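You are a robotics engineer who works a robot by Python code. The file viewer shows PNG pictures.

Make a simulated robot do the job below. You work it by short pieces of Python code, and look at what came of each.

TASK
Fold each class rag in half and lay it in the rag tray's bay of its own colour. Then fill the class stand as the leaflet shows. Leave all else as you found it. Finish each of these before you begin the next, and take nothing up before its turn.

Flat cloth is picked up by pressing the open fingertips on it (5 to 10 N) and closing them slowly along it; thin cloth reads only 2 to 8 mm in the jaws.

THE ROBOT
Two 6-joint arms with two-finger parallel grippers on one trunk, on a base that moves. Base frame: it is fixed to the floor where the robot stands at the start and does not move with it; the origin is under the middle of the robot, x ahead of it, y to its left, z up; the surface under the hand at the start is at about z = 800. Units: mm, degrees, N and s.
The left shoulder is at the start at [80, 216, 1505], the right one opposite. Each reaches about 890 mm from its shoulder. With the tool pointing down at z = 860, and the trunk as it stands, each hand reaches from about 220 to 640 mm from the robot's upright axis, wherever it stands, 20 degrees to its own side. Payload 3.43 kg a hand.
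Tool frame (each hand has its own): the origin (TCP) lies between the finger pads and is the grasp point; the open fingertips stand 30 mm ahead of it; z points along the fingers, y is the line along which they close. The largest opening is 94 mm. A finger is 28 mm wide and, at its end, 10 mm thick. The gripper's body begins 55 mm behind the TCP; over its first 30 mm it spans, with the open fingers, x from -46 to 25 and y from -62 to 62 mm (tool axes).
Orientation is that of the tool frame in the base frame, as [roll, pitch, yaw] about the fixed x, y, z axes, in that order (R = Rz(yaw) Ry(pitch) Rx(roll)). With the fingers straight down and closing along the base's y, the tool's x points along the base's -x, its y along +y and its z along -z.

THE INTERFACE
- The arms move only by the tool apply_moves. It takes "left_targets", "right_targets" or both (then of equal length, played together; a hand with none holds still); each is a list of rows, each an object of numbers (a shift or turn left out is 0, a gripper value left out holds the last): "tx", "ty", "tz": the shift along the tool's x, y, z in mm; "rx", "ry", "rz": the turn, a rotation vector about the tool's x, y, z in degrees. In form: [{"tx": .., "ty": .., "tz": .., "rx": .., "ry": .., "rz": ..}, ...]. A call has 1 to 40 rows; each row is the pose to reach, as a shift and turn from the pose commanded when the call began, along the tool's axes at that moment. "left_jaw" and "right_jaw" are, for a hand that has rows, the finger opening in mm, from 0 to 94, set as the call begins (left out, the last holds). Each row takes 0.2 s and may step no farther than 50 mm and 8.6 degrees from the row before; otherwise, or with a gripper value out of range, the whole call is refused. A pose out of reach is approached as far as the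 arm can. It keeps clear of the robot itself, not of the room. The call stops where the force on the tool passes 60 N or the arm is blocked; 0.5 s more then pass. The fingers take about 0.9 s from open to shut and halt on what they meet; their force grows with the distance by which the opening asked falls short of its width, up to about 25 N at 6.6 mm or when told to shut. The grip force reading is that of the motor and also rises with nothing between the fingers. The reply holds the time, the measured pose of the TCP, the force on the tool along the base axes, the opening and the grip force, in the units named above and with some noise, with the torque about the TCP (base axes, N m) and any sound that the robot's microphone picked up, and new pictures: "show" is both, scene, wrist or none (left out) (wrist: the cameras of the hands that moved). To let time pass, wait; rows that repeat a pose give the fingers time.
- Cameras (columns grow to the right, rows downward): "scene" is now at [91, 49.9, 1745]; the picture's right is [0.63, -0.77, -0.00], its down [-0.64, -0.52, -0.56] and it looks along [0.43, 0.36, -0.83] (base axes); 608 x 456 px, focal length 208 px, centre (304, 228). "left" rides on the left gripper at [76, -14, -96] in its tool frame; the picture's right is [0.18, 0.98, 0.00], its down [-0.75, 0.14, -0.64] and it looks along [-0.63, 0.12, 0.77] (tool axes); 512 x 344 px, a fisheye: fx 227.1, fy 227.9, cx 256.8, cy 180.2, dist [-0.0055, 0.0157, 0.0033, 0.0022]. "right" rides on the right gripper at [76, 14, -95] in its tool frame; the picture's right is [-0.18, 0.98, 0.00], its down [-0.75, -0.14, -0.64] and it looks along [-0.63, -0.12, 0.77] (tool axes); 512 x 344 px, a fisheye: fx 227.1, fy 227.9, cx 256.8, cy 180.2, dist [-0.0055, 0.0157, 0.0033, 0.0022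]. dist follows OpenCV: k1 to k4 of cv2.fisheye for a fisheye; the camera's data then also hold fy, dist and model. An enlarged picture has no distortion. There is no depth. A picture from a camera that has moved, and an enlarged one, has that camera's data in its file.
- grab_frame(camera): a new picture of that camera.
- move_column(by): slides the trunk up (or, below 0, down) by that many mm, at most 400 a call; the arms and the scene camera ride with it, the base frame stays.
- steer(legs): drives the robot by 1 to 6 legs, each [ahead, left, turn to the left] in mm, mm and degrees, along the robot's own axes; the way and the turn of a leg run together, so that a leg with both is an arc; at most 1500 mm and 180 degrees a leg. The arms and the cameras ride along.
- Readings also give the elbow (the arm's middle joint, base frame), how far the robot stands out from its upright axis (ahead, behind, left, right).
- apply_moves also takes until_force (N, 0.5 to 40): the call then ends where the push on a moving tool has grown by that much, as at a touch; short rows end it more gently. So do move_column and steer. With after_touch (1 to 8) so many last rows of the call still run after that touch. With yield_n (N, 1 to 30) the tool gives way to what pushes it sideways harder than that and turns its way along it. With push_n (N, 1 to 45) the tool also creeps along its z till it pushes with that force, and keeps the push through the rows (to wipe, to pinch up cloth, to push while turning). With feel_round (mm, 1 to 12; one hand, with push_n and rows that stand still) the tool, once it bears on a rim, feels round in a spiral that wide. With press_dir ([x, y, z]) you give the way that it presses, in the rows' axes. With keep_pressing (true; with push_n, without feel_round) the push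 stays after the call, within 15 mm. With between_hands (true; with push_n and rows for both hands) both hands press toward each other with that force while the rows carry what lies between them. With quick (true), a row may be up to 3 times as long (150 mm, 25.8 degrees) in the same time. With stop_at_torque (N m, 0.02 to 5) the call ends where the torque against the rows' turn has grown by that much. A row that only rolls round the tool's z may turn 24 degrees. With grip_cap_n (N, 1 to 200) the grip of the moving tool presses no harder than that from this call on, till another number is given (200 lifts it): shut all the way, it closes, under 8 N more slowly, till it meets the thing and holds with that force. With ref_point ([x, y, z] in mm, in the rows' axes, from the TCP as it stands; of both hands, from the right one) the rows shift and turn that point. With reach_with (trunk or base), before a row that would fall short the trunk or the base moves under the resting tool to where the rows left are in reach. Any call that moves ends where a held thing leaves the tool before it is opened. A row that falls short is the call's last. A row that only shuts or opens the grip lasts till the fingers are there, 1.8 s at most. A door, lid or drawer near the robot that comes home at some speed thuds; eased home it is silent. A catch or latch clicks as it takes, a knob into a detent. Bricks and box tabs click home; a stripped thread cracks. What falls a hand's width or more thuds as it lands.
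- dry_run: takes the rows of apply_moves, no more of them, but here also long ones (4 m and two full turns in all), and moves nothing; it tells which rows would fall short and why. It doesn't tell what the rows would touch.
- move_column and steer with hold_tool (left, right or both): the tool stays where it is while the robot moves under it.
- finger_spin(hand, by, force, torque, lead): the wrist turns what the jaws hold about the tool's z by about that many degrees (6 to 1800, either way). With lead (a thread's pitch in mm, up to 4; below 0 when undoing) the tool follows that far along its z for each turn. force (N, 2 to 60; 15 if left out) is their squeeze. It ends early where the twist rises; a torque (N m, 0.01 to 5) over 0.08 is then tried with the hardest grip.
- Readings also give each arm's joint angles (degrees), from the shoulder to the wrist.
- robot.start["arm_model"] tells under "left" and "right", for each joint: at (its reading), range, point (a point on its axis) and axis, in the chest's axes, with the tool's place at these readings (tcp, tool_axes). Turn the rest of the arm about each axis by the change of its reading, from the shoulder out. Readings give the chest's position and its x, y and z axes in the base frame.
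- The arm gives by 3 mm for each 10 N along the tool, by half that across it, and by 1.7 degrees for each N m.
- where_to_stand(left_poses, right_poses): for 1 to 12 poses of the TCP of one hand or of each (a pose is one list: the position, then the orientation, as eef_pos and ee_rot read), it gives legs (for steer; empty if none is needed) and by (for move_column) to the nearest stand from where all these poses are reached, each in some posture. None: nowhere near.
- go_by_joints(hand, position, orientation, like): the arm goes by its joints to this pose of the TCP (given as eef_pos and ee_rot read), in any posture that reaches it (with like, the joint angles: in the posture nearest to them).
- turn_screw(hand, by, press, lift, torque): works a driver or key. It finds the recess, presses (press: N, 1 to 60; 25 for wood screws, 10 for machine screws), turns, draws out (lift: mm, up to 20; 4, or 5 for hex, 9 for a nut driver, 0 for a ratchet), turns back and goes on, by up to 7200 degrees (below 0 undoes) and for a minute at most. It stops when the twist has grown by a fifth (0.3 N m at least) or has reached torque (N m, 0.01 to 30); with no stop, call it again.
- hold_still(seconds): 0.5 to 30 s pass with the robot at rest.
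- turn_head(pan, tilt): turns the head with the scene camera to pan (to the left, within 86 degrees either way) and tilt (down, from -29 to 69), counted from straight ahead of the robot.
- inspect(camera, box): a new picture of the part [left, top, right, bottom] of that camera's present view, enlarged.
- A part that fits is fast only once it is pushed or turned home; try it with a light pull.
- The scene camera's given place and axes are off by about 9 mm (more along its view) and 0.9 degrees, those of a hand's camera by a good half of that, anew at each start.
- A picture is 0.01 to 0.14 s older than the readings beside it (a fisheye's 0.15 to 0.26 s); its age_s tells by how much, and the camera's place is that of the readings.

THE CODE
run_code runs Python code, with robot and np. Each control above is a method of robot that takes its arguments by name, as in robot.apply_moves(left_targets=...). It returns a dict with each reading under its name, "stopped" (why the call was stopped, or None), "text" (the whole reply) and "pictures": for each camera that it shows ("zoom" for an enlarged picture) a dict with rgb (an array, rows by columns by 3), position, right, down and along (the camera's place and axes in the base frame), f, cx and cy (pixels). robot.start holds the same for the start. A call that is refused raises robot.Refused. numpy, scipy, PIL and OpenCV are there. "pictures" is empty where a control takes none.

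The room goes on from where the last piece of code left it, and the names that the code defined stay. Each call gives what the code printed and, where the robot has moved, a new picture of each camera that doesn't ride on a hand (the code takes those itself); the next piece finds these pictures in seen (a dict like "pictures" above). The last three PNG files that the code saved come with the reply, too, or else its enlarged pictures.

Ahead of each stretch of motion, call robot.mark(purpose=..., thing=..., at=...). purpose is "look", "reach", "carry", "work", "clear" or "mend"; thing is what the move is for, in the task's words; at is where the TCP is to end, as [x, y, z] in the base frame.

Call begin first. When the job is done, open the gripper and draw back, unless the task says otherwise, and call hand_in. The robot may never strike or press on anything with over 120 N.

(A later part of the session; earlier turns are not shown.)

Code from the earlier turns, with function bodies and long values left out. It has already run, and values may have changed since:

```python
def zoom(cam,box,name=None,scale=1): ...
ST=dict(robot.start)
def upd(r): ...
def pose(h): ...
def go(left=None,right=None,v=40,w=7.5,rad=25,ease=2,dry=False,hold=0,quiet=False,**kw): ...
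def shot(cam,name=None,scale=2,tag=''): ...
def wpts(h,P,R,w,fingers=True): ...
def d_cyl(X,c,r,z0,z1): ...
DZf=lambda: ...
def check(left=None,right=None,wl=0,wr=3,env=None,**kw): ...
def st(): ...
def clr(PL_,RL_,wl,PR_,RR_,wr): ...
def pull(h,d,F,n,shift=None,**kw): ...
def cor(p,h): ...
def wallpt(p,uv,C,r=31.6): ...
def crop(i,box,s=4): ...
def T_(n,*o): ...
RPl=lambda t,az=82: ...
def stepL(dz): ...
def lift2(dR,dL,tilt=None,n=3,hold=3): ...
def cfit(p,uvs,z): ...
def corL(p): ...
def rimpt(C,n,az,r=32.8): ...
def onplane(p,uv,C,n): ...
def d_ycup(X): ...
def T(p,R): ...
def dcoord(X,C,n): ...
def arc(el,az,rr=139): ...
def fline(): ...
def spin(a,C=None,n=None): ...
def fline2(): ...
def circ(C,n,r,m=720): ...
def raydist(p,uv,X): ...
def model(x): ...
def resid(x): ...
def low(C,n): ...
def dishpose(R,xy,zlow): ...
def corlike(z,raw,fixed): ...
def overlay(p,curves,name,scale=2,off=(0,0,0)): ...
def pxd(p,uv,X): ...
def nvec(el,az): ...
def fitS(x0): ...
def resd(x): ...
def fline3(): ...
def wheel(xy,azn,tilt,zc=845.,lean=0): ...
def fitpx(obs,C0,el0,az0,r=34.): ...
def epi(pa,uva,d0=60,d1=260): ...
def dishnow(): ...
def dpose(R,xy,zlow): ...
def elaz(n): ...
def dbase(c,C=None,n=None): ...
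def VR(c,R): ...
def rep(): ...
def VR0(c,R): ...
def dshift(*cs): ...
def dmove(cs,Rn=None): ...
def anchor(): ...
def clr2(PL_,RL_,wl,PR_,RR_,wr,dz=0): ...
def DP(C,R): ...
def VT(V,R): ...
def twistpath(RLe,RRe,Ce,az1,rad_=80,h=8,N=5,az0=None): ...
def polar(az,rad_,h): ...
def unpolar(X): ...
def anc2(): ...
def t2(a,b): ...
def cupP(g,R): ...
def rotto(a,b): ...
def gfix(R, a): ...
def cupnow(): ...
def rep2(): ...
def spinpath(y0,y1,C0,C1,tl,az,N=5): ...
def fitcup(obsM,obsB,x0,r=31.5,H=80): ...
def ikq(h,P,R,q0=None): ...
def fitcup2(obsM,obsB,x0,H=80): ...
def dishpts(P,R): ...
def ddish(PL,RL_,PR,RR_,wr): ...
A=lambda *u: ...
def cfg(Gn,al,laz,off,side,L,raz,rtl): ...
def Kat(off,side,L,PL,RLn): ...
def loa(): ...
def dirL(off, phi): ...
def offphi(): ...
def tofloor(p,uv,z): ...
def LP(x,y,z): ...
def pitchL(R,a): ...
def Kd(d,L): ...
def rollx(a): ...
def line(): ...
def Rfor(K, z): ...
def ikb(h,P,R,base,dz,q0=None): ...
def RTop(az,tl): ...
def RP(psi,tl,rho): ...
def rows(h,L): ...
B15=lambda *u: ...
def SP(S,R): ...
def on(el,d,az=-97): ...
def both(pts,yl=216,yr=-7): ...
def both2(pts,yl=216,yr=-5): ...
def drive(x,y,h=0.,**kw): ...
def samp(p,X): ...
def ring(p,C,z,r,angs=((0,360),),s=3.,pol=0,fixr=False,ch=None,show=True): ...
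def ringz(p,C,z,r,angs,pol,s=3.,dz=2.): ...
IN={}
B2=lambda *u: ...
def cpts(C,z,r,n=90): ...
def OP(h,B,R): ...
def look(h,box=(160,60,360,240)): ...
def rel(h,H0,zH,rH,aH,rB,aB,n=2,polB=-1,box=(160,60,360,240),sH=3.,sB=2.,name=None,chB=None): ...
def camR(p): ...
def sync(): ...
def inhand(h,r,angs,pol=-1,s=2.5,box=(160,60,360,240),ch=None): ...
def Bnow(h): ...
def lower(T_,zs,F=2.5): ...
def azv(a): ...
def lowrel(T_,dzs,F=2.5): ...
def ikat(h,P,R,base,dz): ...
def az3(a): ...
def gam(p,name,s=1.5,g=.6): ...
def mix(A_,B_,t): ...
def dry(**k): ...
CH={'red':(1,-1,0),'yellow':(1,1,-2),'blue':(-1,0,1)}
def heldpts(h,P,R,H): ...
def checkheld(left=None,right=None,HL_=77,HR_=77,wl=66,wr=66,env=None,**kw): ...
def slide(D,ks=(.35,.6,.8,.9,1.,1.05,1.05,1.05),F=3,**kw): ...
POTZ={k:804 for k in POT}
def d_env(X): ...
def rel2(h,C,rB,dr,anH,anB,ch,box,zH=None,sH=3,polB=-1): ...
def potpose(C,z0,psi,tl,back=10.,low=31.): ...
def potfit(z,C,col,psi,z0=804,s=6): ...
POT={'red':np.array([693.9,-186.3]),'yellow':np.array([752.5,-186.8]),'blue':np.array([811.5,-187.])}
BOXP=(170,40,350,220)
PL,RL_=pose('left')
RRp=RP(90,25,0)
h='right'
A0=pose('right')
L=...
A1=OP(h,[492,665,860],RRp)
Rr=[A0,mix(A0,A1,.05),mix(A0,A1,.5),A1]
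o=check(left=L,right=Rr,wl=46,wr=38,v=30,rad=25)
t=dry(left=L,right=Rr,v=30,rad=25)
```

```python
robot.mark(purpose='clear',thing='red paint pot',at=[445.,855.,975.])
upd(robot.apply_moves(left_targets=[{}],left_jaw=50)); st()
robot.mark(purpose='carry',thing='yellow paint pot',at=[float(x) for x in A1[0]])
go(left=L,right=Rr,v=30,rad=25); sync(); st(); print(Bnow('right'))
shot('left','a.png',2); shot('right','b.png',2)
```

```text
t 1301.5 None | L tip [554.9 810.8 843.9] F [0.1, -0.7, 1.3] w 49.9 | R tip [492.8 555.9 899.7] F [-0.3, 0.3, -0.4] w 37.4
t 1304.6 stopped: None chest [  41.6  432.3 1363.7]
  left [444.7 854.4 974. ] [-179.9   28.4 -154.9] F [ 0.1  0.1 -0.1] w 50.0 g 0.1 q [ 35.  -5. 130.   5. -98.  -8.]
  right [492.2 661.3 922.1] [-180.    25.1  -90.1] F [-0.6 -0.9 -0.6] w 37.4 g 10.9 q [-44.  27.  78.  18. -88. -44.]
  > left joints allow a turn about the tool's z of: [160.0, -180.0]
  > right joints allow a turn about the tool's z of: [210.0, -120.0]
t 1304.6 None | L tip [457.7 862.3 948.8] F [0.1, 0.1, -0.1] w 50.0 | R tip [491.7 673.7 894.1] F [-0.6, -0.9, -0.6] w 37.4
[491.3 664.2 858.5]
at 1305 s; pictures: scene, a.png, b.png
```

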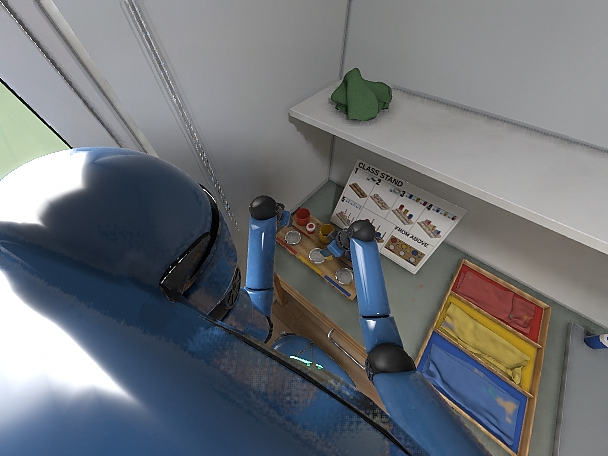

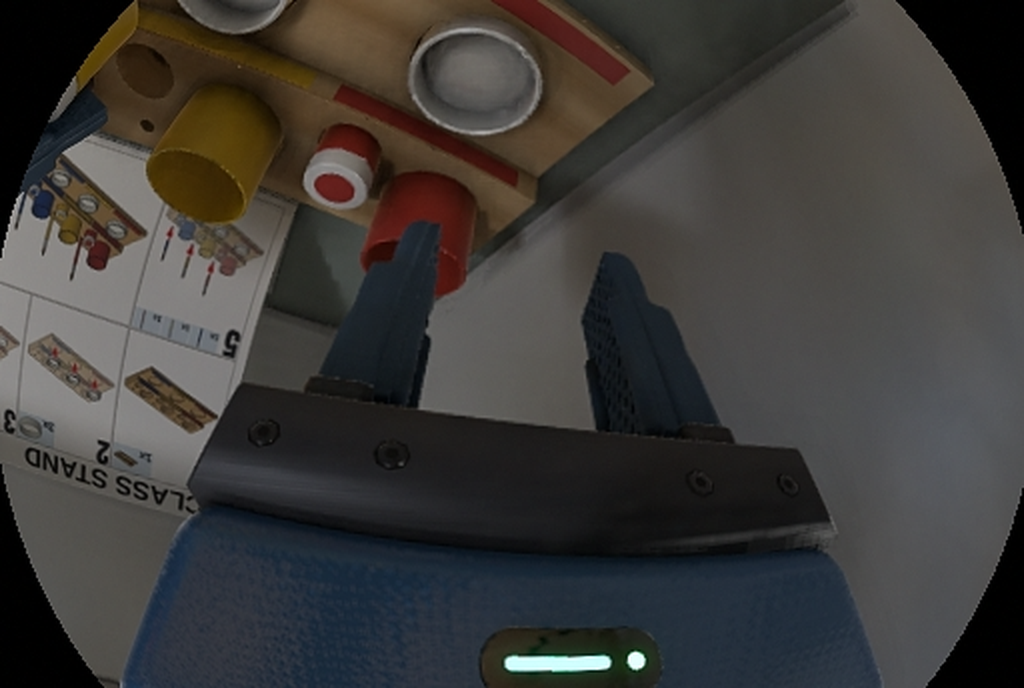

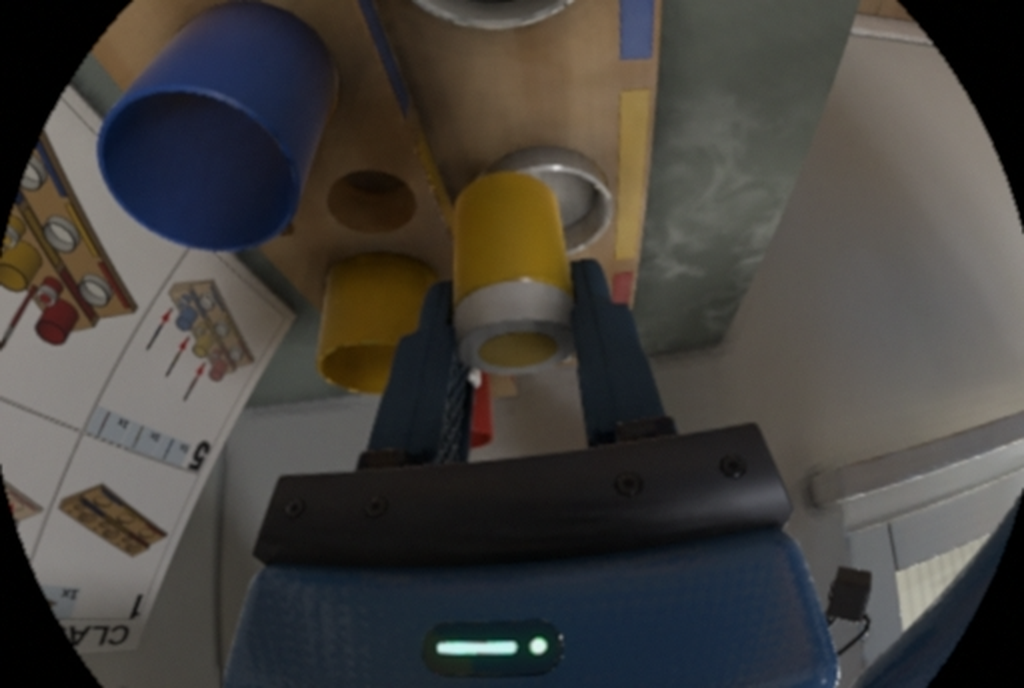

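```python
z=look('right',(130,50,250,200))
for zz in (831,833.5): a=ring(z,[552,667],zz,20,s=7,pol=1)
zz=z['position'][2]-(z['position'][2]-833.5)*20/a[2]; print(zz); a=ring(z,a,zz,20,s=3,pol=1); Hy=a[:2]
c=ring(z,Hy+[20,63],zz+50.5,31.6,((-20,100),),s=5,pol=-1,ch=CH['yellow'],fixr=True)
overlay(z,[(cpts(a,zz,a[2]),'cyan'),(cpts(c,zz+50.5,31.6),'white')],'a.png',1.5)
z2=look('right',(40,20,170,140)); c2=ring(z2,Hy+[18,-72],zz+50.5,31.6,((-60,110),),s=5,pol=-1,ch=CH['blue'],fixr=True)
print(Bnow('right'))
```

```text
ring z 831 C [550.7 671.7] r 19.96 n 120 med 0.1 inl 0.99
ring z 833.5 C [549.5 669.6] r 19.61 n 120 med 0.1 inl 0.99
830.6679050623346
ring z 830.6679050623346 C [550.9 672. ] r 20.0 n 120 med 0.1 inl 0.99
ring z 881.1679050623346 C [571.2 734.6] r 31.6 n 31 med 0.2 inl 0.94
ring z 881.1679050623346 C [570.3 599.2] r 31.6 n 57 med 0.11 inl 0.84
[491.3 664.2 858.5]
at 1305 s; pictures: a.png
```

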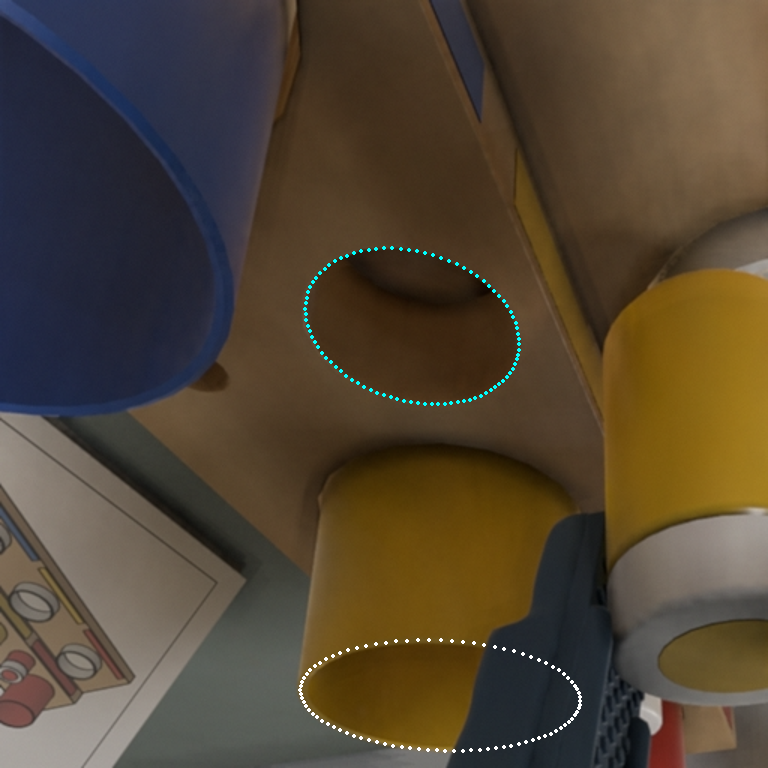

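```python
Hy=np.array([550.2,670.8]); CYel=np.array([570.6,733.5]); CBl=np.array([569.7,598.3]); h='right'
Rr=[OP(h,[520,669,858],RRp),OP(h,[547,670.8,855],RRp),OP(h,np.r_[Hy,847],RRp)]
o=check(right=Rr,wl=50,wr=38,v=18,rad=12); print(o.round()[:,[1,2]].T)
o2=checkheld(right=Rr,HL_=0,HR_=58,wl=50,wr=38,v=18,rad=12); assert o[:,:3].min()>7 and o2.min()>8
X=wpts(h,*OP(h,np.r_[Hy,805],RRp),50); print([round(d_cyl(X,c,32.5,800,885),1) for c in (CBl,CYel)],X[:,2].min())
t=dry(right=Rr+[OP(h,np.r_[Hy,803],RRp)],v=18,rad=12); print(t); assert 'every row' in t
robot.mark(purpose='carry',thing='yellow paint pot',at=[float(x) for x in Rr[-1][0]])
go(right=Rr,v=18,rad=12); sync(); print(Bnow(h))
z=look(h,(190,30,330,170)); q=dict(z); q['rgb']=(255*(np.array(z['rgb'])/255.)**.7).astype(np.uint8)
overlay(q,[(cpts(Hy,832,19.8),'cyan'),(cpts(Bnow(h),Bnow(h)[2],17.6),'white')],'a.png',1.5)
```

```text
rows 6 min envL,envR,arms,-ikL,-ikR [ 36.   9. 111.  -0.  -0.] at [0 5 0 0 0]
[[ 36.  28.  20.  15.  11.   9.]
 [111. 115. 121. 129. 133. 136.]]
held: envL,envR,L-Rhand,R-Lhand [999.  13. 999. 142.] [0 5 0 0]
[np.float64(11.8), np.float64(8.3)] 834.7005905385874
every row is in reach
t 1306.4 stopped: None chest [  41.8  432.3 1363.7]
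  left [444.9 854.4 973.9] [-179.9   28.4 -154.8] F [0.4 0.4 0. ] w 50.0 g 0.1 q [ 35.  -4. 130.   5. -98.  -8.]
  right [550.9 667.5 910.8] [179.8  25.  -89.7] F [ 0.3  0.  -0.5] w 37.4 g 11.6 q [-40.  36.  61.  19. -81. -50.]
  > right joints allow a turn about the tool's z of: [220.0, -120.0]
[551.1 669.8 847.3]
at 1306 s; pictures: scene, a.png
```

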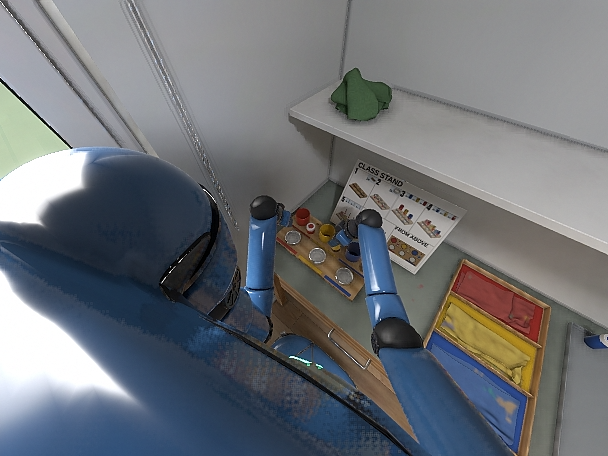

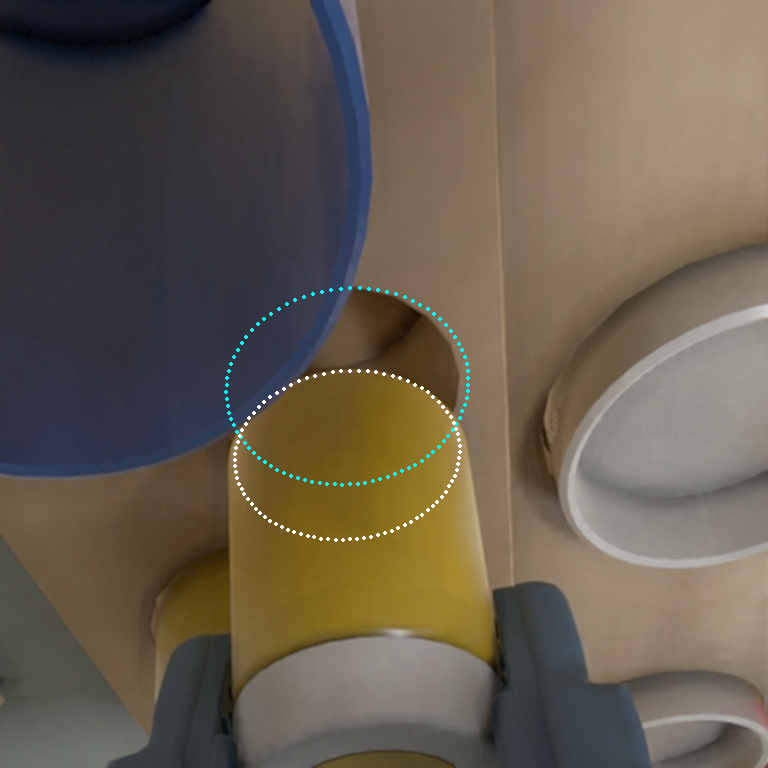

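```python
a=ring(z,Hy+[1.5,0],832,19.8,((168,268),),s=2.5,pol=1,fixr=True); P,R=z['tool']; B=P+R@IN[h][0]; d=a[:2]-B[:2]; print(d)
assert np.abs(d).max()<3
robot.mark(purpose='carry',thing='yellow paint pot',at=[552.,668.,869.])
lower({h:tuple(d)},[842,837,832,827,821,815,810,806,802],F=3)
gam(zoom(h,[170,40,350,220]),'a.png',1.5,.7)
```

```text
ring z 832 C [551.8 670.4] r 19.8 n 29 med 0.09 inl 1.0
[0.6 0.6]
stopped in row 5 (right hand): the force on the tool changed by as much as was asked; the commanded pose now lies on the row's line, as far along as the tool got [('right', array([551.4, 671.2, 835.2]), [-0.7, -1.0, -0.4])]
at 1308 s; pictures: scene, a.png
```

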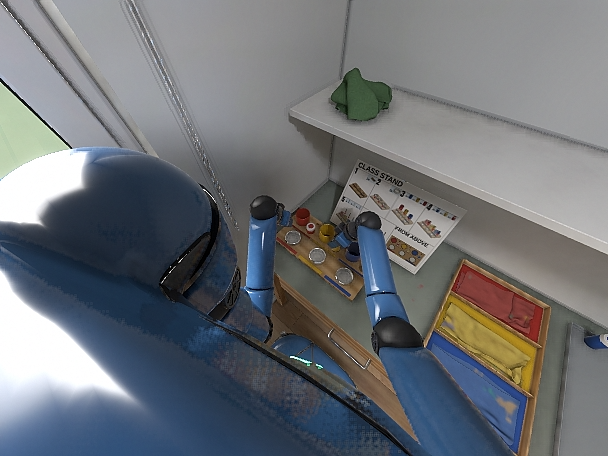

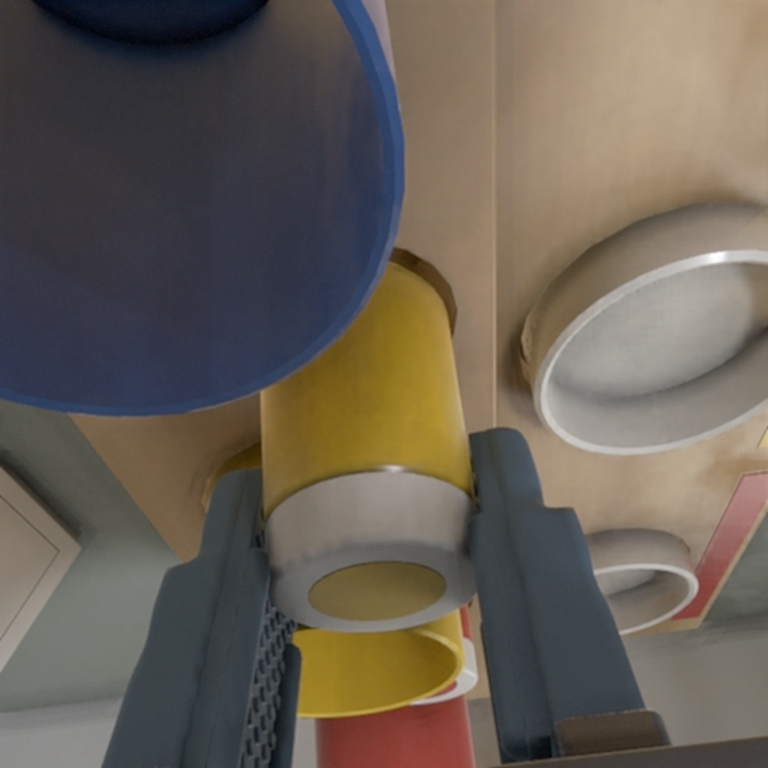

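```python
z=look(h,(230,55,310,135)); B=Bnow(h)
a=ring(z,B[:2]+[-1,-2],B[2]-.7,19.7,((185,255),),s=2.5,pol=1,fixr=True); d=a[:2]-B[:2]; print(d,B)
overlay(z,[(cpts(a,B[2]-.7,19.7),'cyan'),(cpts(B,B[2],17.6),'white')],'b.png',1.2)
assert np.linalg.norm(d)<4.5
robot.mark(purpose='work',thing='yellow paint pot',at=[550.,666.,869.])
slide({h:tuple(d)},ks=(.4,.7,.9,1,1,1,1),F=3)
gam(zoom(h,[170,40,350,220]),'a.png',1.2,.7)
```

```text
ring z 834.5422876290804 C [550.6 669.9] r 19.7 n 19 med 0.1 inl 1.0
[-0.8 -1.3] [551.4 671.2 835.2]
None [('right', array([549.8, 670. , 825.4]), [-0.7, 0.1, -1.0], [0.0, 0.0, 0.01])]
at 1310 s; pictures: scene, b.png, a.png
```

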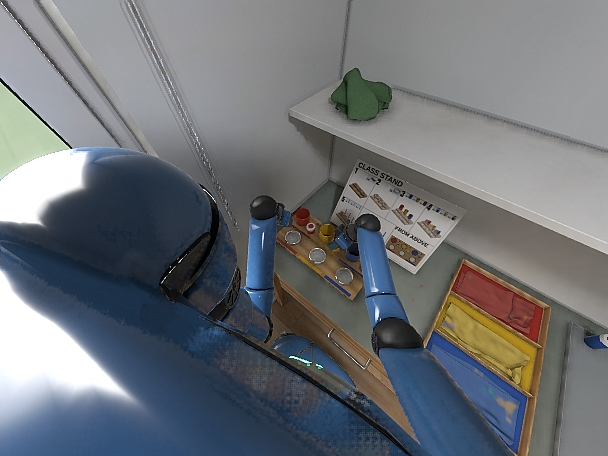

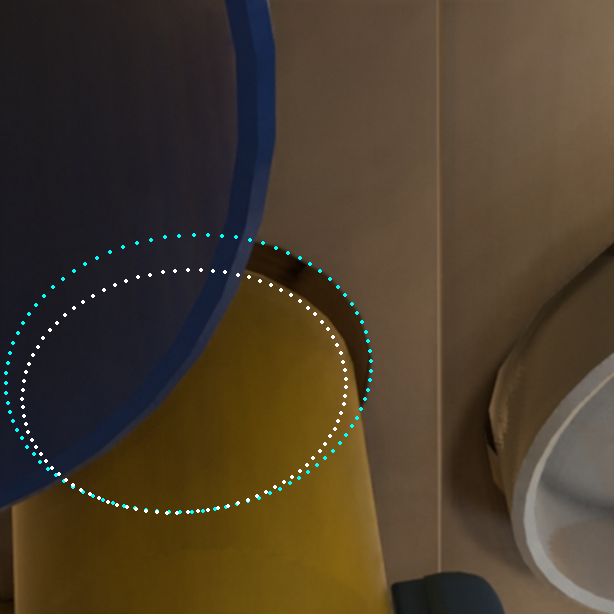

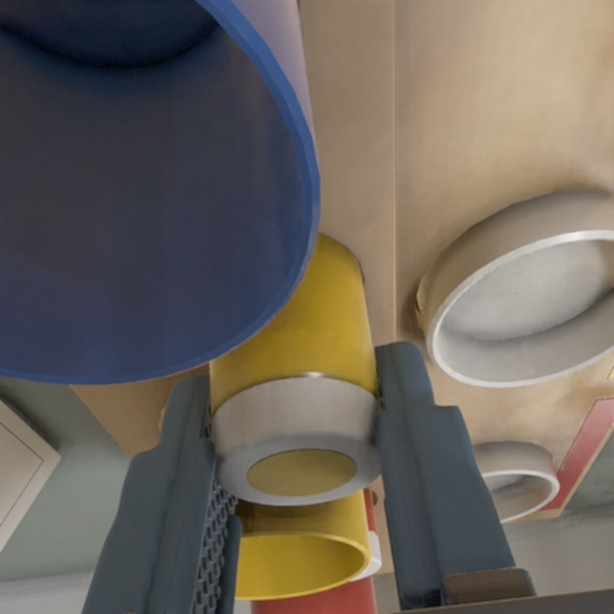

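```python
lowrel({h:(0,0)},[-5,-10,-14,-18,-21,-24],F=3.5); sync(); print(Bnow(h))
gam(zoom(h,[170,40,350,220]),'a.png',1.2,.7)
```

```text
stopped in row 6 (right hand): the force on the tool changed by as much as was asked; the commanded pose now lies on the row's line, as far along as the tool got [('right', array([548.5, 669.5, 808.2]), [0.9, -0.6, 1.6])]
[550.7 669.6 809.2]
at 1311 s; pictures: scene, a.png
```

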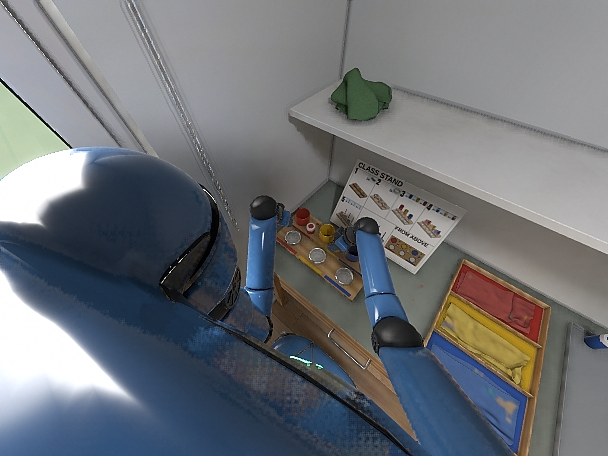

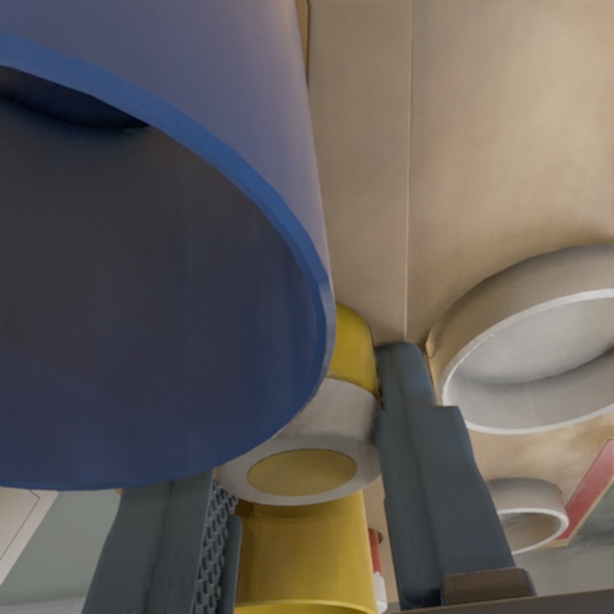

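```python
POT['yellow']=np.array([550.,669.7]); POTZ['yellow']=807
bx,by,bh=ST['robot x, y, heading']; cx,cy,cz=ST['chest position']; TB=np.array([48,200.]); sh=np.r_[np.array([cx,cy])-TB,0]; print(sh)
GR,RRc=potpose(POT['blue'],804,-12,45,back=10,low=33); HR=GR-70*RRc[:,2]+np.array([0,0,12.]); print(GR,HR)
Hb=np.array([549.5,534.5])
for psi in (45,55,65):
    G,Rp_=potpose(Hb,806,psi,45,10,33); X=wpts('right',G,Rp_,50); print(psi,round(d_cyl(X,CBl,32.5,800,885),1),X[:,2].min().round(),ikat('right',G,Rp_,(48,200,0),DZf()))
print(ikat('right',GR,RRc,(48,200,0),DZf()))
PR,RR_=pose('right')
Rr=[(PR+np.array([0,-2,30.]),RR_),(PR+np.array([-4,-8,75.]),RR_),(np.array([545,470,955.]),RP(55,32,0)),(np.array([620,230,945.]),RP(16,40,0)),(HR+sh,RRc)]
o=check(right=Rr,wl=50,wr=50,v=42,rad=35); print(o.round()[:,1:3].T)
print(dry(right=Rr,v=42,rad=35))
```

```text
[ -6.2 232.3   0. ]
[ 805.5 -182.7  868.1] [ 757.1 -172.4  929.6]
45 7.2 839.0 ([-55.0, 32.0, 53.0, -10.0, -41.0, 15.0], 0.0)
55 11.7 839.0 ([-52.0, 32.0, 54.0, 3.0, -41.0, -5.0], 0.0)
65 16.8 839.0 ([-49.0, 33.0, 52.0, 17.0, -42.0, -24.0], 0.0)
([14.0, 36.0, 46.0, 3.0, -37.0, -4.0], 0.0)
rows 20 min envL,envR,arms,-ikL,-ikR [ 36.   5. 138.  -0.  -0.] at [ 0  0  1  0 17]
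[[  5.  15.  29.  31.  33.  48.  64.  65.  54.  42.  33.  48.  49.  75.  84.  81.  78.  75.  73.  72.]
 [146. 138. 144. 170. 201. 232. 264. 291. 301. 308. 314. 315. 315. 315. 315. 315. 315. 315. 315. 315.]]
every row is in reach
at 1311 s; pictures: scene
```

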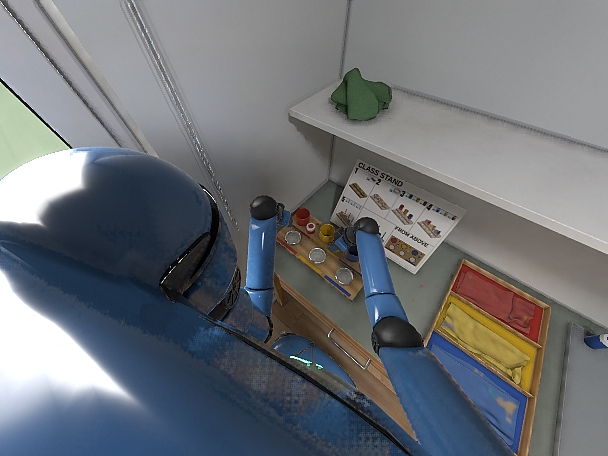

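```python
robot.mark(purpose='clear',thing='yellow paint pot',at=[float(x) for x in Rr[1][0]])
upd(robot.apply_moves(right_targets=[{}],right_jaw=50))
robot.mark(purpose='reach',thing='blue paint pot',at=[float(x) for x in HR])
go(right=Rr,v=42,rad=35,right_jaw=50); sync(); st()
gam(zoom('left',[40,0,260,160]),'a.png',1.5,.7)
drive(bx-sh[0],by-sh[1],0); sync(); st()
zr=look('right',BOXP); a=potfit(zr,POT['blue'],'blue',-12,s=8)
overlay(zr,[(cpts(a,804,17.6),'white'),(cpts(a,862,18.5),'cyan')],'b.png',1.2)
```

```text
t 1317.2 stopped: None chest [  41.8  432.1 1363.7]
  left [444.9 854.3 974. ] [ 180.    28.4 -154.8] F [-0.9 -0.4 -0.8] w 50.0 g 0.1 q [ 35.  -4. 130.   5. -98.  -8.]
  right [751.8  60.7 928.4] [180.   45.2 167.9] F [0.1 0.7 0.5] w 50.5 g 0.1 q [ 15.  24.  76.   2. -56.  -3.]
  > right joints allow a turn about the tool's z of: [170.0, -170.0]
t 1317.2 None | L tip [458.  862.2 948.8] F [-0.9, -0.4, -0.8] w 50.0 | R tip [773.1  54.4 907.3] F [0.1, 0.7, 0.5] w 50.5
base [47.3, 201.4, 0.5] chest [49.5, 200.4, 1364.2] stopped None t 1319.5 stands out [745.0, 374.0, 463.0, 418.0]
t 1319.5 None | L tip [464.2 631.6 949.7] F [-0.1, 1.1, -0.6] w 50.0 | R tip [ 780.9 -173.   908.2] F [0.3, 0.6, 0.3] w 50.5
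ring z 804 C [ 820.8 -188.3] r 17.6 n 44 med 0.12 inl 1.0
at 1320 s; pictures: scene, a.png, b.png
```

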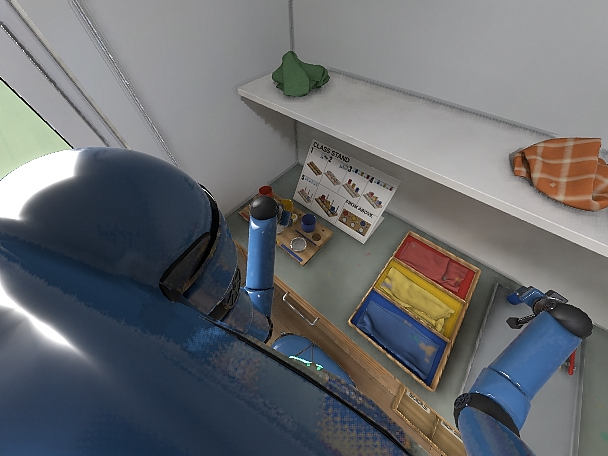

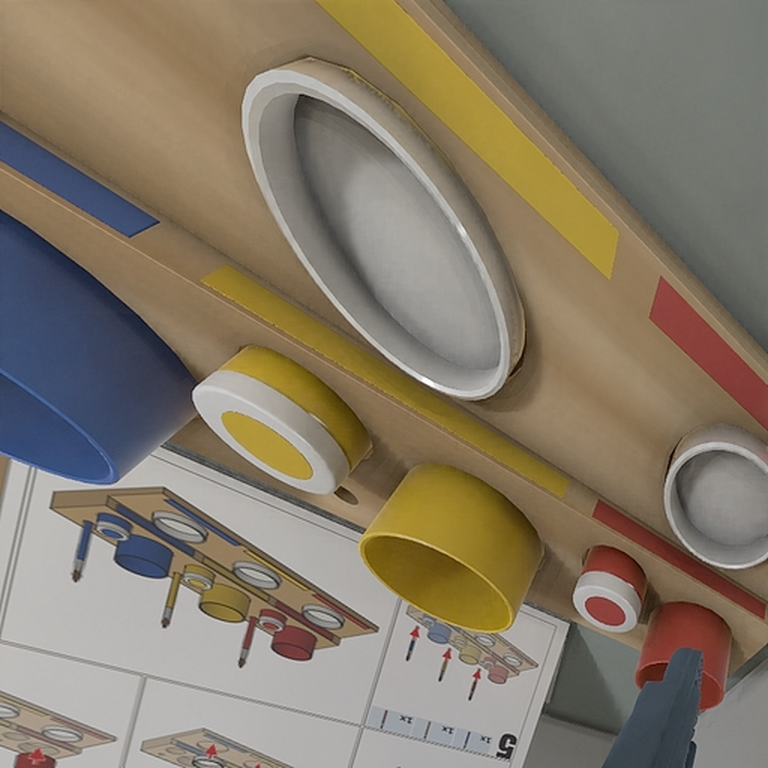

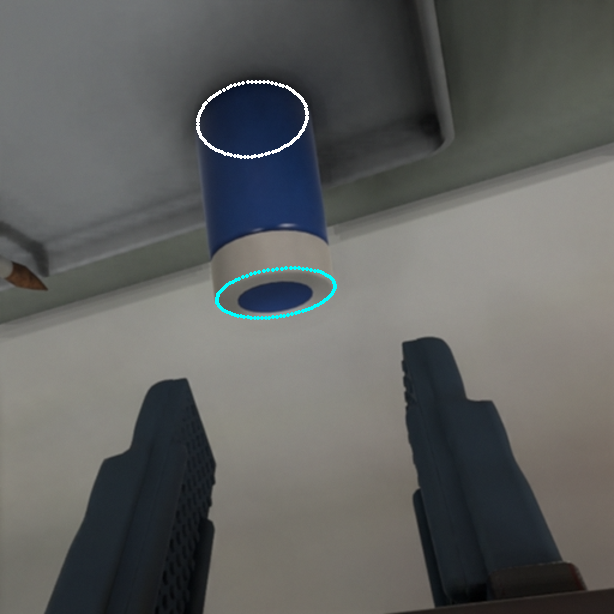

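```python
POT['blue']=np.array([819.5,-188.])
GR,RRc=potpose(POT['blue'],804,-12,45,back=10,low=33)
Rr=[(GR-38*RRc[:,2],RRc),(GR,RRc)]
o=check(right=Rr,wl=50,wr=58,v=15,rad=10); print(o.round()[:,1]); assert o[:,1].min()>5
t=dry(right=Rr,v=15,rad=10); assert 'every row' in t
robot.mark(purpose='reach',thing='blue paint pot',at=[float(x) for x in GR])
r=go(right=Rr,v=15,rad=10,right_jaw=58); sync(); st()
zr=look('right',BOXP); a=potfit(zr,POT['blue'],'blue',-12,s=5); P,R=pose('right'); b=R.T@(np.r_[a[:2],804]-P); b0=RRc.T@(np.r_[POT['blue'],804]-GR); print(P.round(1),GR.round(1),b.round(1),b0.round(1))
overlay(zr,[(cpts(a,804,17.6),'white'),(cpts(a,862,18.5),'cyan')],'a.png',1.2)
```

```text
rows 8 min envL,envR,arms,-ikL,-ikR [ 86.  10. 315.  -0.  -0.] at [0 7 4 0 6]
[47. 39. 28. 19. 12. 10. 10. 10.]
t 1321.6 stopped: None chest [  49.2  203.5 1363.4]
  left [450.9 627.4 974. ] [-179.9   28.4 -154.7] F [-0.8 -0.3  0.2] w 50.0 g 0.1 q [ 35.  -4. 130.   5. -98.  -8.]
  right [ 806.8 -182.8  867.2] [179.9  45.1 168. ] F [ 0.  -0.7  0. ] w 58.2 g 0.1 q [ 15.  36.  46.   4. -37.  -5.]
  > right joints allow a turn about the tool's z of: [170.0, -160.0]
t 1321.6 None | L tip [464.7 633.5 948.4] F [-0.8, -0.3, 0.2] w 50.0 | R tip [ 827.9 -188.5  846.7] F [0.0, -0.7, 0.0] w 58.2
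ring z 804 C [ 820.6 -186.7] r 17.6 n 44 med 0.2 inl 0.89
[ 807.1 -184.2  867.9] [ 808.5 -185.7  868.1] [35.5  0.3 54.8] [37.4 -0.  53.3]
at 1322 s; pictures: scene, a.png
```

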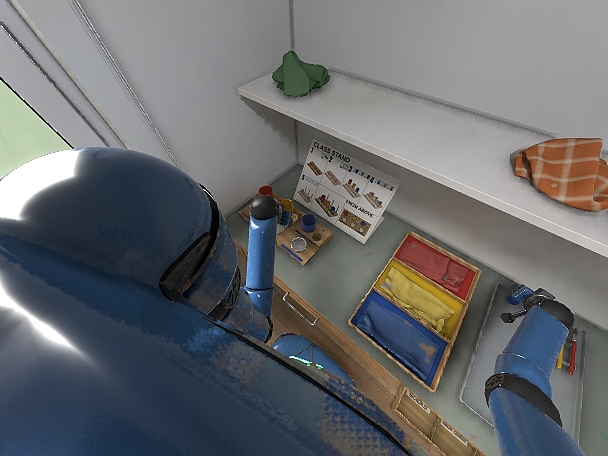

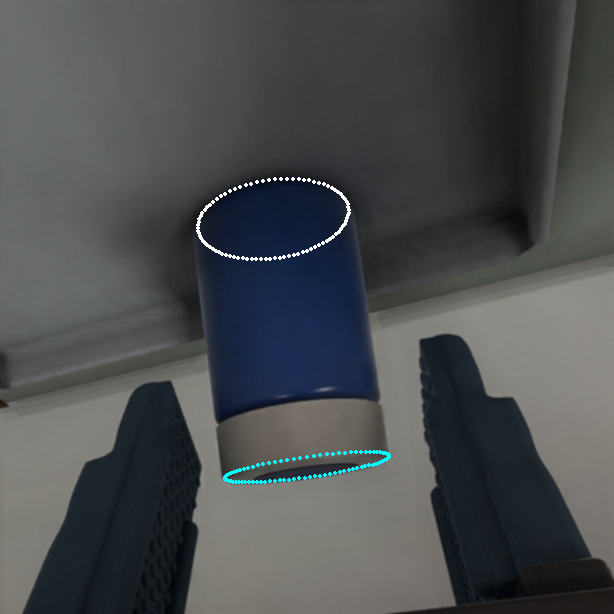

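```python
r=upd(robot.apply_moves(right_targets=[{}],right_jaw=0,grip_cap_n=12)); sync(); st()
h='right'; zr=look(h,BOXP); P,R=pose(h)
for z0 in (804,806): a=potfit(zr,a,'blue',-12,z0=z0,s=4); print((R.T@(np.r_[a[:2],z0]-P)).round(1))
a=potfit(zr,a,'blue',-12,z0=805.5,s=4)
IN[h]=(R.T@(np.r_[a[:2],805.5]-P),R.T@np.array([0,0,1.]),19); print(IN[h])
overlay(zr,[(cpts(a,805.5,17.6),'white'),(cpts(a,863.5,18.5),'cyan')],'a.png',1.2)
B=Bnow(h); POT['blue']=np.array([9999,9999.]); RRp=RP(58,45,0); Hb=np.array([551,531.5])
Rr=[OP(h,B+[-5,1,30],RRc),OP(h,[770,-130,872],RP(-4,45,0)),OP(h,[680,100,872],RP(22,45,0)),OP(h,[590,330,870],RP(45,45,0)),OP(h,[545,500,862],RP(57,45,0)),OP(h,np.r_[Hb,849],RRp)]
o=check(right=Rr,wl=50,wr=38,v=42,rad=35); print(o.round()[:,1:3].T)
o2=checkheld(right=Rr,HL_=0,HR_=58,wl=50,wr=38,v=42,rad=35); print(o2[:,1].round())
print(dry(right=Rr+[OP(h,np.r_[Hb,803],RRp)],v=42,rad=35))
```

```text
t 1324.0 None | L tip [464.7 633.5 948.4] F [0.0, -0.4, 0.2] w 50.0 | R tip [ 829.2 -187.8  846.3] F [0.4, 0.2, 0.2] w 37.1
ring z 804 C [ 822.3 -186.3] r 17.6 n 44 med 0.2 inl 0.98
[34.9  0.  54.9]
ring z 806 C [ 819.2 -185.1] r 17.6 n 44 med 0.25 inl 0.8
[35.8  0.5 51.2]
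ring z 805.5 C [ 820.  -185.4] r 17.6 n 44 med 0.2 inl 0.84
(array([35.5,  0.4, 52.1]), array([-0.7,  0. , -0.7]), 19)
rows 21 min envL,envR,arms,-ikL,-ikR [85. 21. 52. -0. -0.] at [ 0 20 20  0 11]
[[ 45.  64.  87.  82.  77.  77.  77.  77.  77.  77.  76.  76.  70.  57.  39.  45.  56.  67.  56.  33.  21.]
 [315. 315. 315. 315. 315. 315. 315. 315. 315. 312. 306. 299. 290. 262. 223. 184. 146. 109.  76.  59.  52.]]
held: envL,envR,L-Rhand,R-Lhand [999.  14. 999.  91.] [ 0  0  0 20]
[14. 35. 56. 60. 46. 46. 46. 46. 46. 46. 45. 45. 45. 50. 51. 61. 62. 42. 27. 20. 15.]
every row is in reach
at 1324 s; pictures: scene, a.png
```

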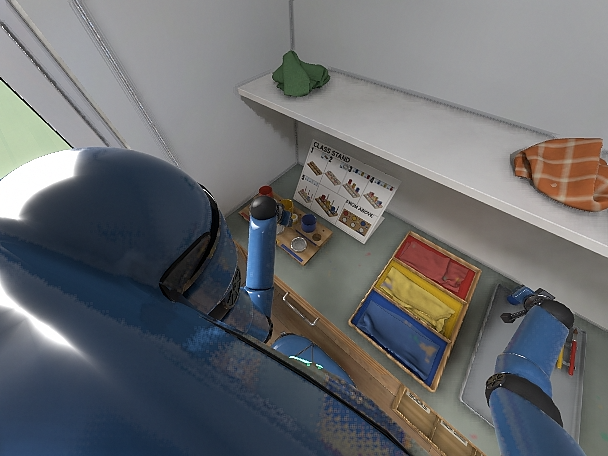

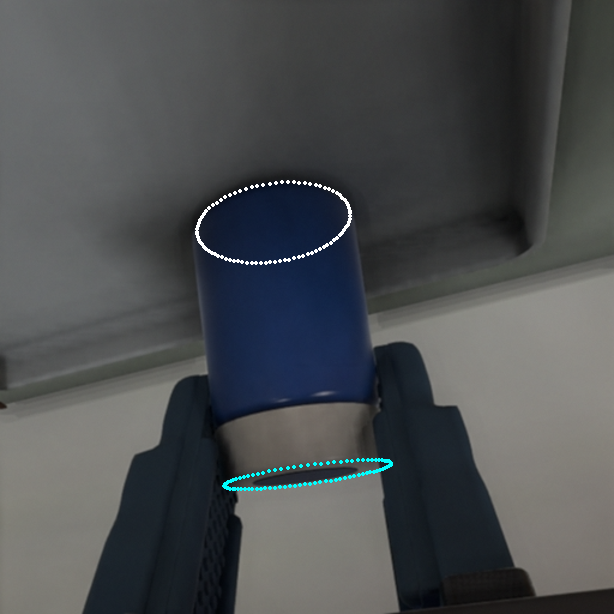

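```python
Rr[-2]=OP(h,[545,490,864],RP(57,45,0)); Rr[-1]=OP(h,[550,527,852],RRp)
o=check(right=Rr,wl=50,wr=38,v=42,rad=35); assert o[:,:3].min()>15
t=dry(right=Rr,v=42,rad=35); assert 'every row' in t
robot.mark(purpose='carry',thing='blue paint pot',at=[float(x) for x in Rr[-1][0]])
go(right=Rr,v=42,rad=35); sync(); B=Bnow(h); print(B)
z=look(h,(190,30,330,170)); a=ring(z,Hb,833,19.8,((150,330),),s=7,pol=1); c=potfit(z,B,'blue',58,z0=B[2],s=2)
q=dict(z); q['rgb']=(255*(np.array(z['rgb'])/255.)**.7).astype(np.uint8)
overlay(q,[(cpts(a,833,a[2]),'cyan'),(cpts(c,B[2],17.6),'white')],'a.png',1.5)
```

```text
rows 21 min envL,envR,arms,-ikL,-ikR [85. 26. 55. -0. -0.] at [ 0 20 20  0 11]
t 1328.8 stopped: None chest [  49.1  203.6 1363.4]
  left [450.8 627.4 974. ] [-179.9   28.4 -154.7] F [ 0.   0.6 -0.6] w 50.0 g 0.1 q [ 35.  -4. 130.   5. -98.  -8.]
  right [542.3 518.8 917.7] [-179.9   44.9 -122.1] F [ 0.  -0.3  0.1] w 37.1 g 12.2 q [-50.  29.  67.   6. -52.  -9.]
  > right joints allow a turn about the tool's z of: [180.0, -160.0]
[548.4 526.4 855.5]
ring z 833 C [556.5 539.5] r 21.02 n 45 med 0.09 inl 1.0
ring z 855.5060930044132 C [548.5 526.3] r 17.6 n 44 med 0.2 inl 0.91
at 1329 s; pictures: scene, a.png
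```

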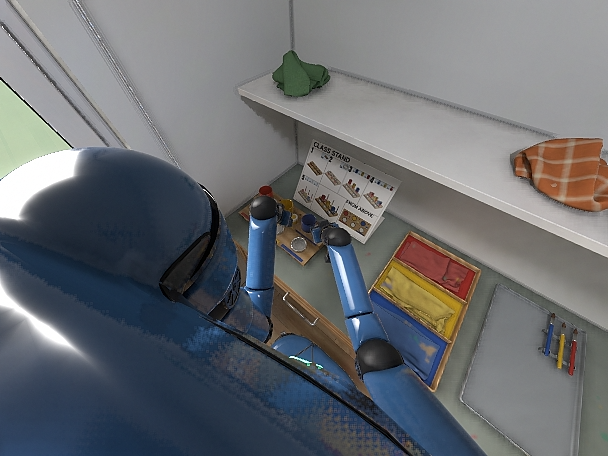

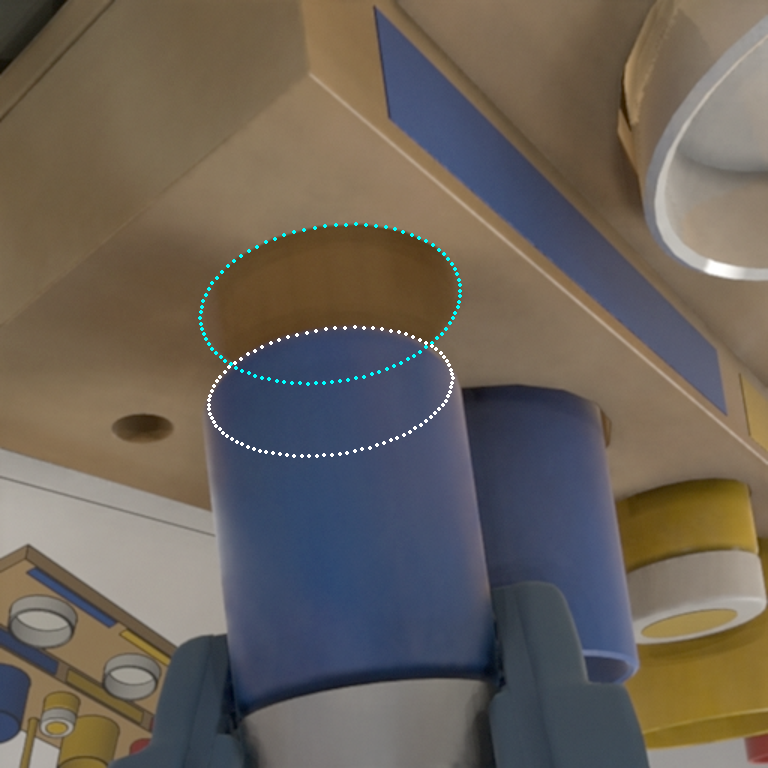

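```python
zl=look('left',(30,0,150,110)); q=dict(zl); q['rgb']=(255*(np.array(zl['rgb'])/255.)**.7).astype(np.uint8)
overlay(q,[(cpts([552,532],834,19.8),'cyan'),(cpts(B,B[2],17.6),'white')],'a.png',1.5)
cp=np.array(z['position']); k=19.8/a[2]; print(cp,cp[:2]+(a[:2]-cp[:2])*k,cp[2]-(cp[2]-833)*k)
b=ring(z,a[:2]+[48.5,-1],833,5.8,s=4,pol=1); print(b[:2]-a[:2])
```

```text
[462.9 416.7 929.2] [551.1 532.4] 838.5823670722149
ring z 833 C [603.9 538.3] r 5.66 n 120 med 0.1 inl 1.0
[47.4 -1.2]
at 1329 s; pictures: a.png
```

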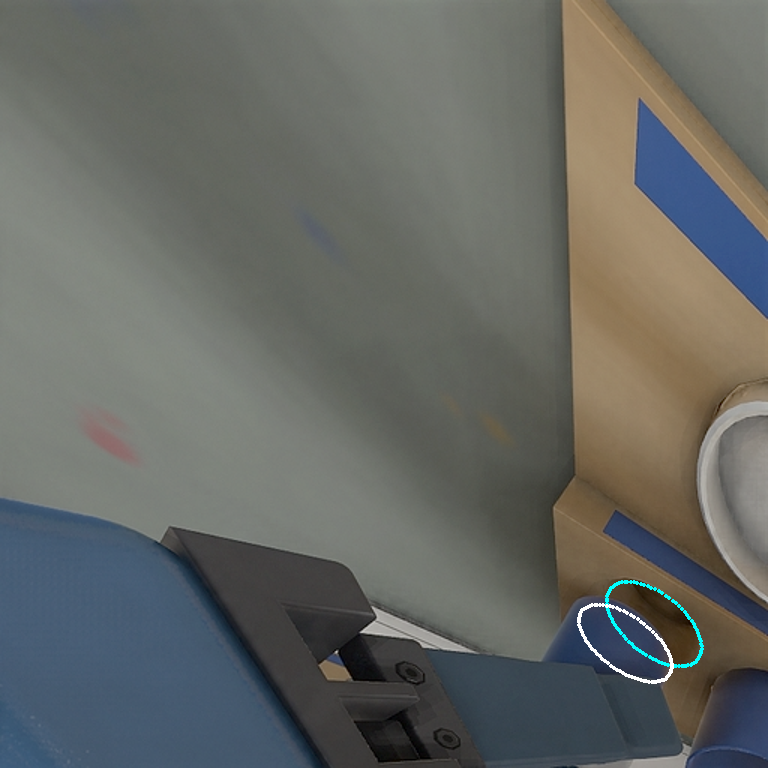

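```python
zl=look('left',(110,75,160,125)); 
aL=ring(zl,[551,531],834,19.8,((60,235),),s=4,pol=1,fixr=True); cL=ring(zl,[546.5,523.5],B[2],17.6,((95,215),),s=4,pol=-1,ch=CH['blue'],fixr=True)
q=dict(zl); q['rgb']=(255*(np.array(zl['rgb'])/255.)**.7).astype(np.uint8); overlay(q,[(cpts(aL,834,19.8),'cyan'),(cpts(cL,B[2],17.6),'white')],'a.png',1.5)
def twoview(views):
    """views: (cam position, hole xy on its assumed plane, held xy on its assumed plane, true-ish held xy)"""
    A_=[];b_=[]
    for cp,hh,cc in views:
        cp=np.array(cp)[:2]; u=hh[:2]-cp; u/=np.linalg.norm(u); n=np.array([-u[1],u[0]]); A_.append(n); b_.append(n@(hh[:2]-cc[:2]))
    return np.linalg.solve(np.array(A_),np.array(b_))
d=twoview([(z['position'],a,c),(zl['position'],aL,cL)]); print(d,aL-cL)
```

```text
ring z 834 C [550.4 530. ] r 19.8 n 1 med 0.0 inl 1.0
ring z 855.5060930044132 C [546.4 524.7] r 17.6 n 1 med 0.0 inl 1.0
[2.3 5.6] [4.  5.3 2.2]
at 1329 s; pictures: a.png
```

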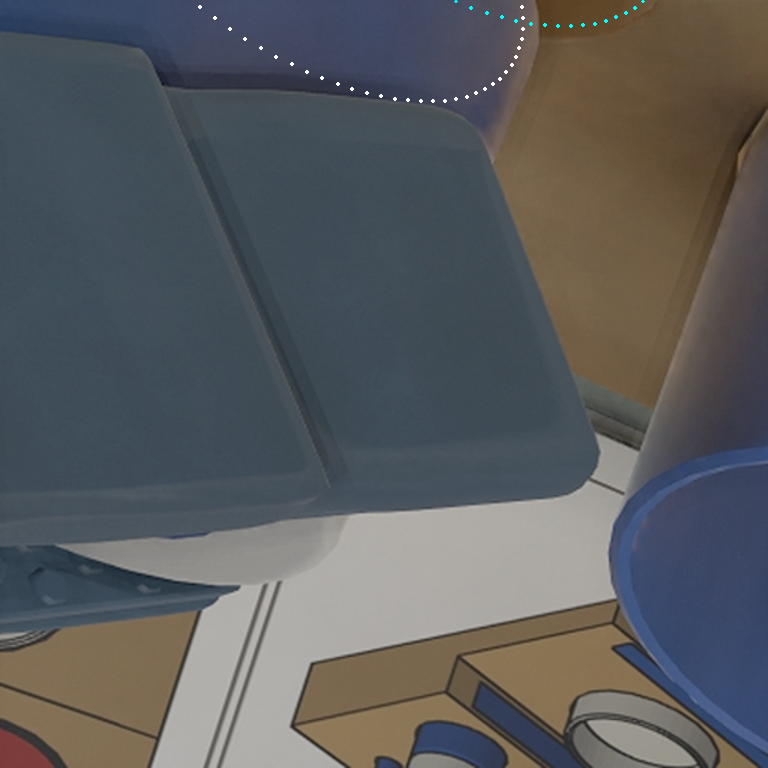

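```python
zl=look('left',(110,45,160,95)); 
aL=ring(zl,[551,531],834,19.8,((10,200),),s=4,pol=1,fixr=True); cL=ring(zl,[546.5,523.5],B[2],17.6,((95,215),),s=4,pol=-1,ch=CH['blue'],fixr=True)
q=dict(zl); q['rgb']=(255*(np.array(zl['rgb'])/255.)**.7).astype(np.uint8); overlay(q,[(cpts(aL,834,19.8),'cyan'),(cpts(cL,B[2],17.6),'white')],'a.png',1.5)
d=twoview([(z['position'],a,c),(zl['position'],aL,cL)]); print(d,aL-cL)
```

```text
ring z 834 C [551.5 530.5] r 19.8 n 58 med 0.11 inl 0.9
ring z 855.5060930044132 C [545.2 525.3] r 17.6 n 40 med 0.1 inl 1.0
[2.6 6. ] [6.3 5.2 2.2]
at 1329 s; pictures: a.png
```

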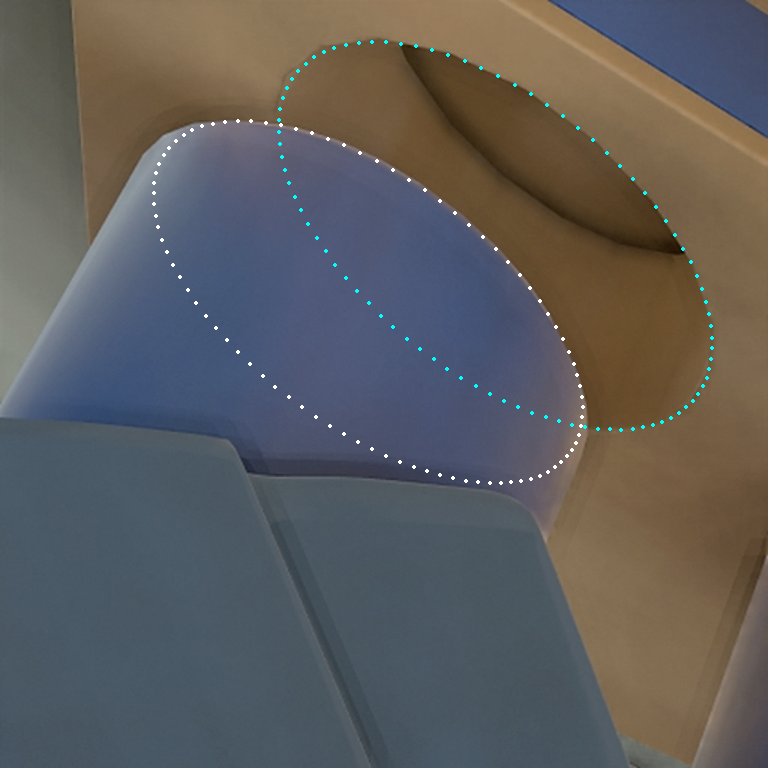

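```python
P,R=pose(h); B=Bnow(h); d=np.array([2.7,6.3])
robot.mark(purpose='carry',thing='blue paint pot',at=[float(x) for x in P+np.r_[d,-47]])
rw=rows(h,[(P+np.r_[d*k,dz_],R) for k,dz_ in ((.7,-4),(1,-9),(1,-14),(1,-19),(1,-24),(1,-29),(1,-35),(1,-41),(1,-46),(1,-50))])
upd(robot.apply_moves(right_targets=rw,until_force=3)); print(ST['stopped']); sync(); print(Bnow(h),ST['right_wrist_force'])
gam(zoom(h,[190,30,330,170]),'a.png',1.2,.7); gam(zoom('left',[110,40,160,90]),'b.png',1.2,.7)
```

```text
stopped in row 5 (right hand): the force on the tool changed by as much as was asked; the commanded pose now lies on the row's line, as far along as the tool got
[554.4 532.8 837. ] [-0.2, 0.1, -0.7]
at 1330 s; pictures: scene, a.png, b.png
```

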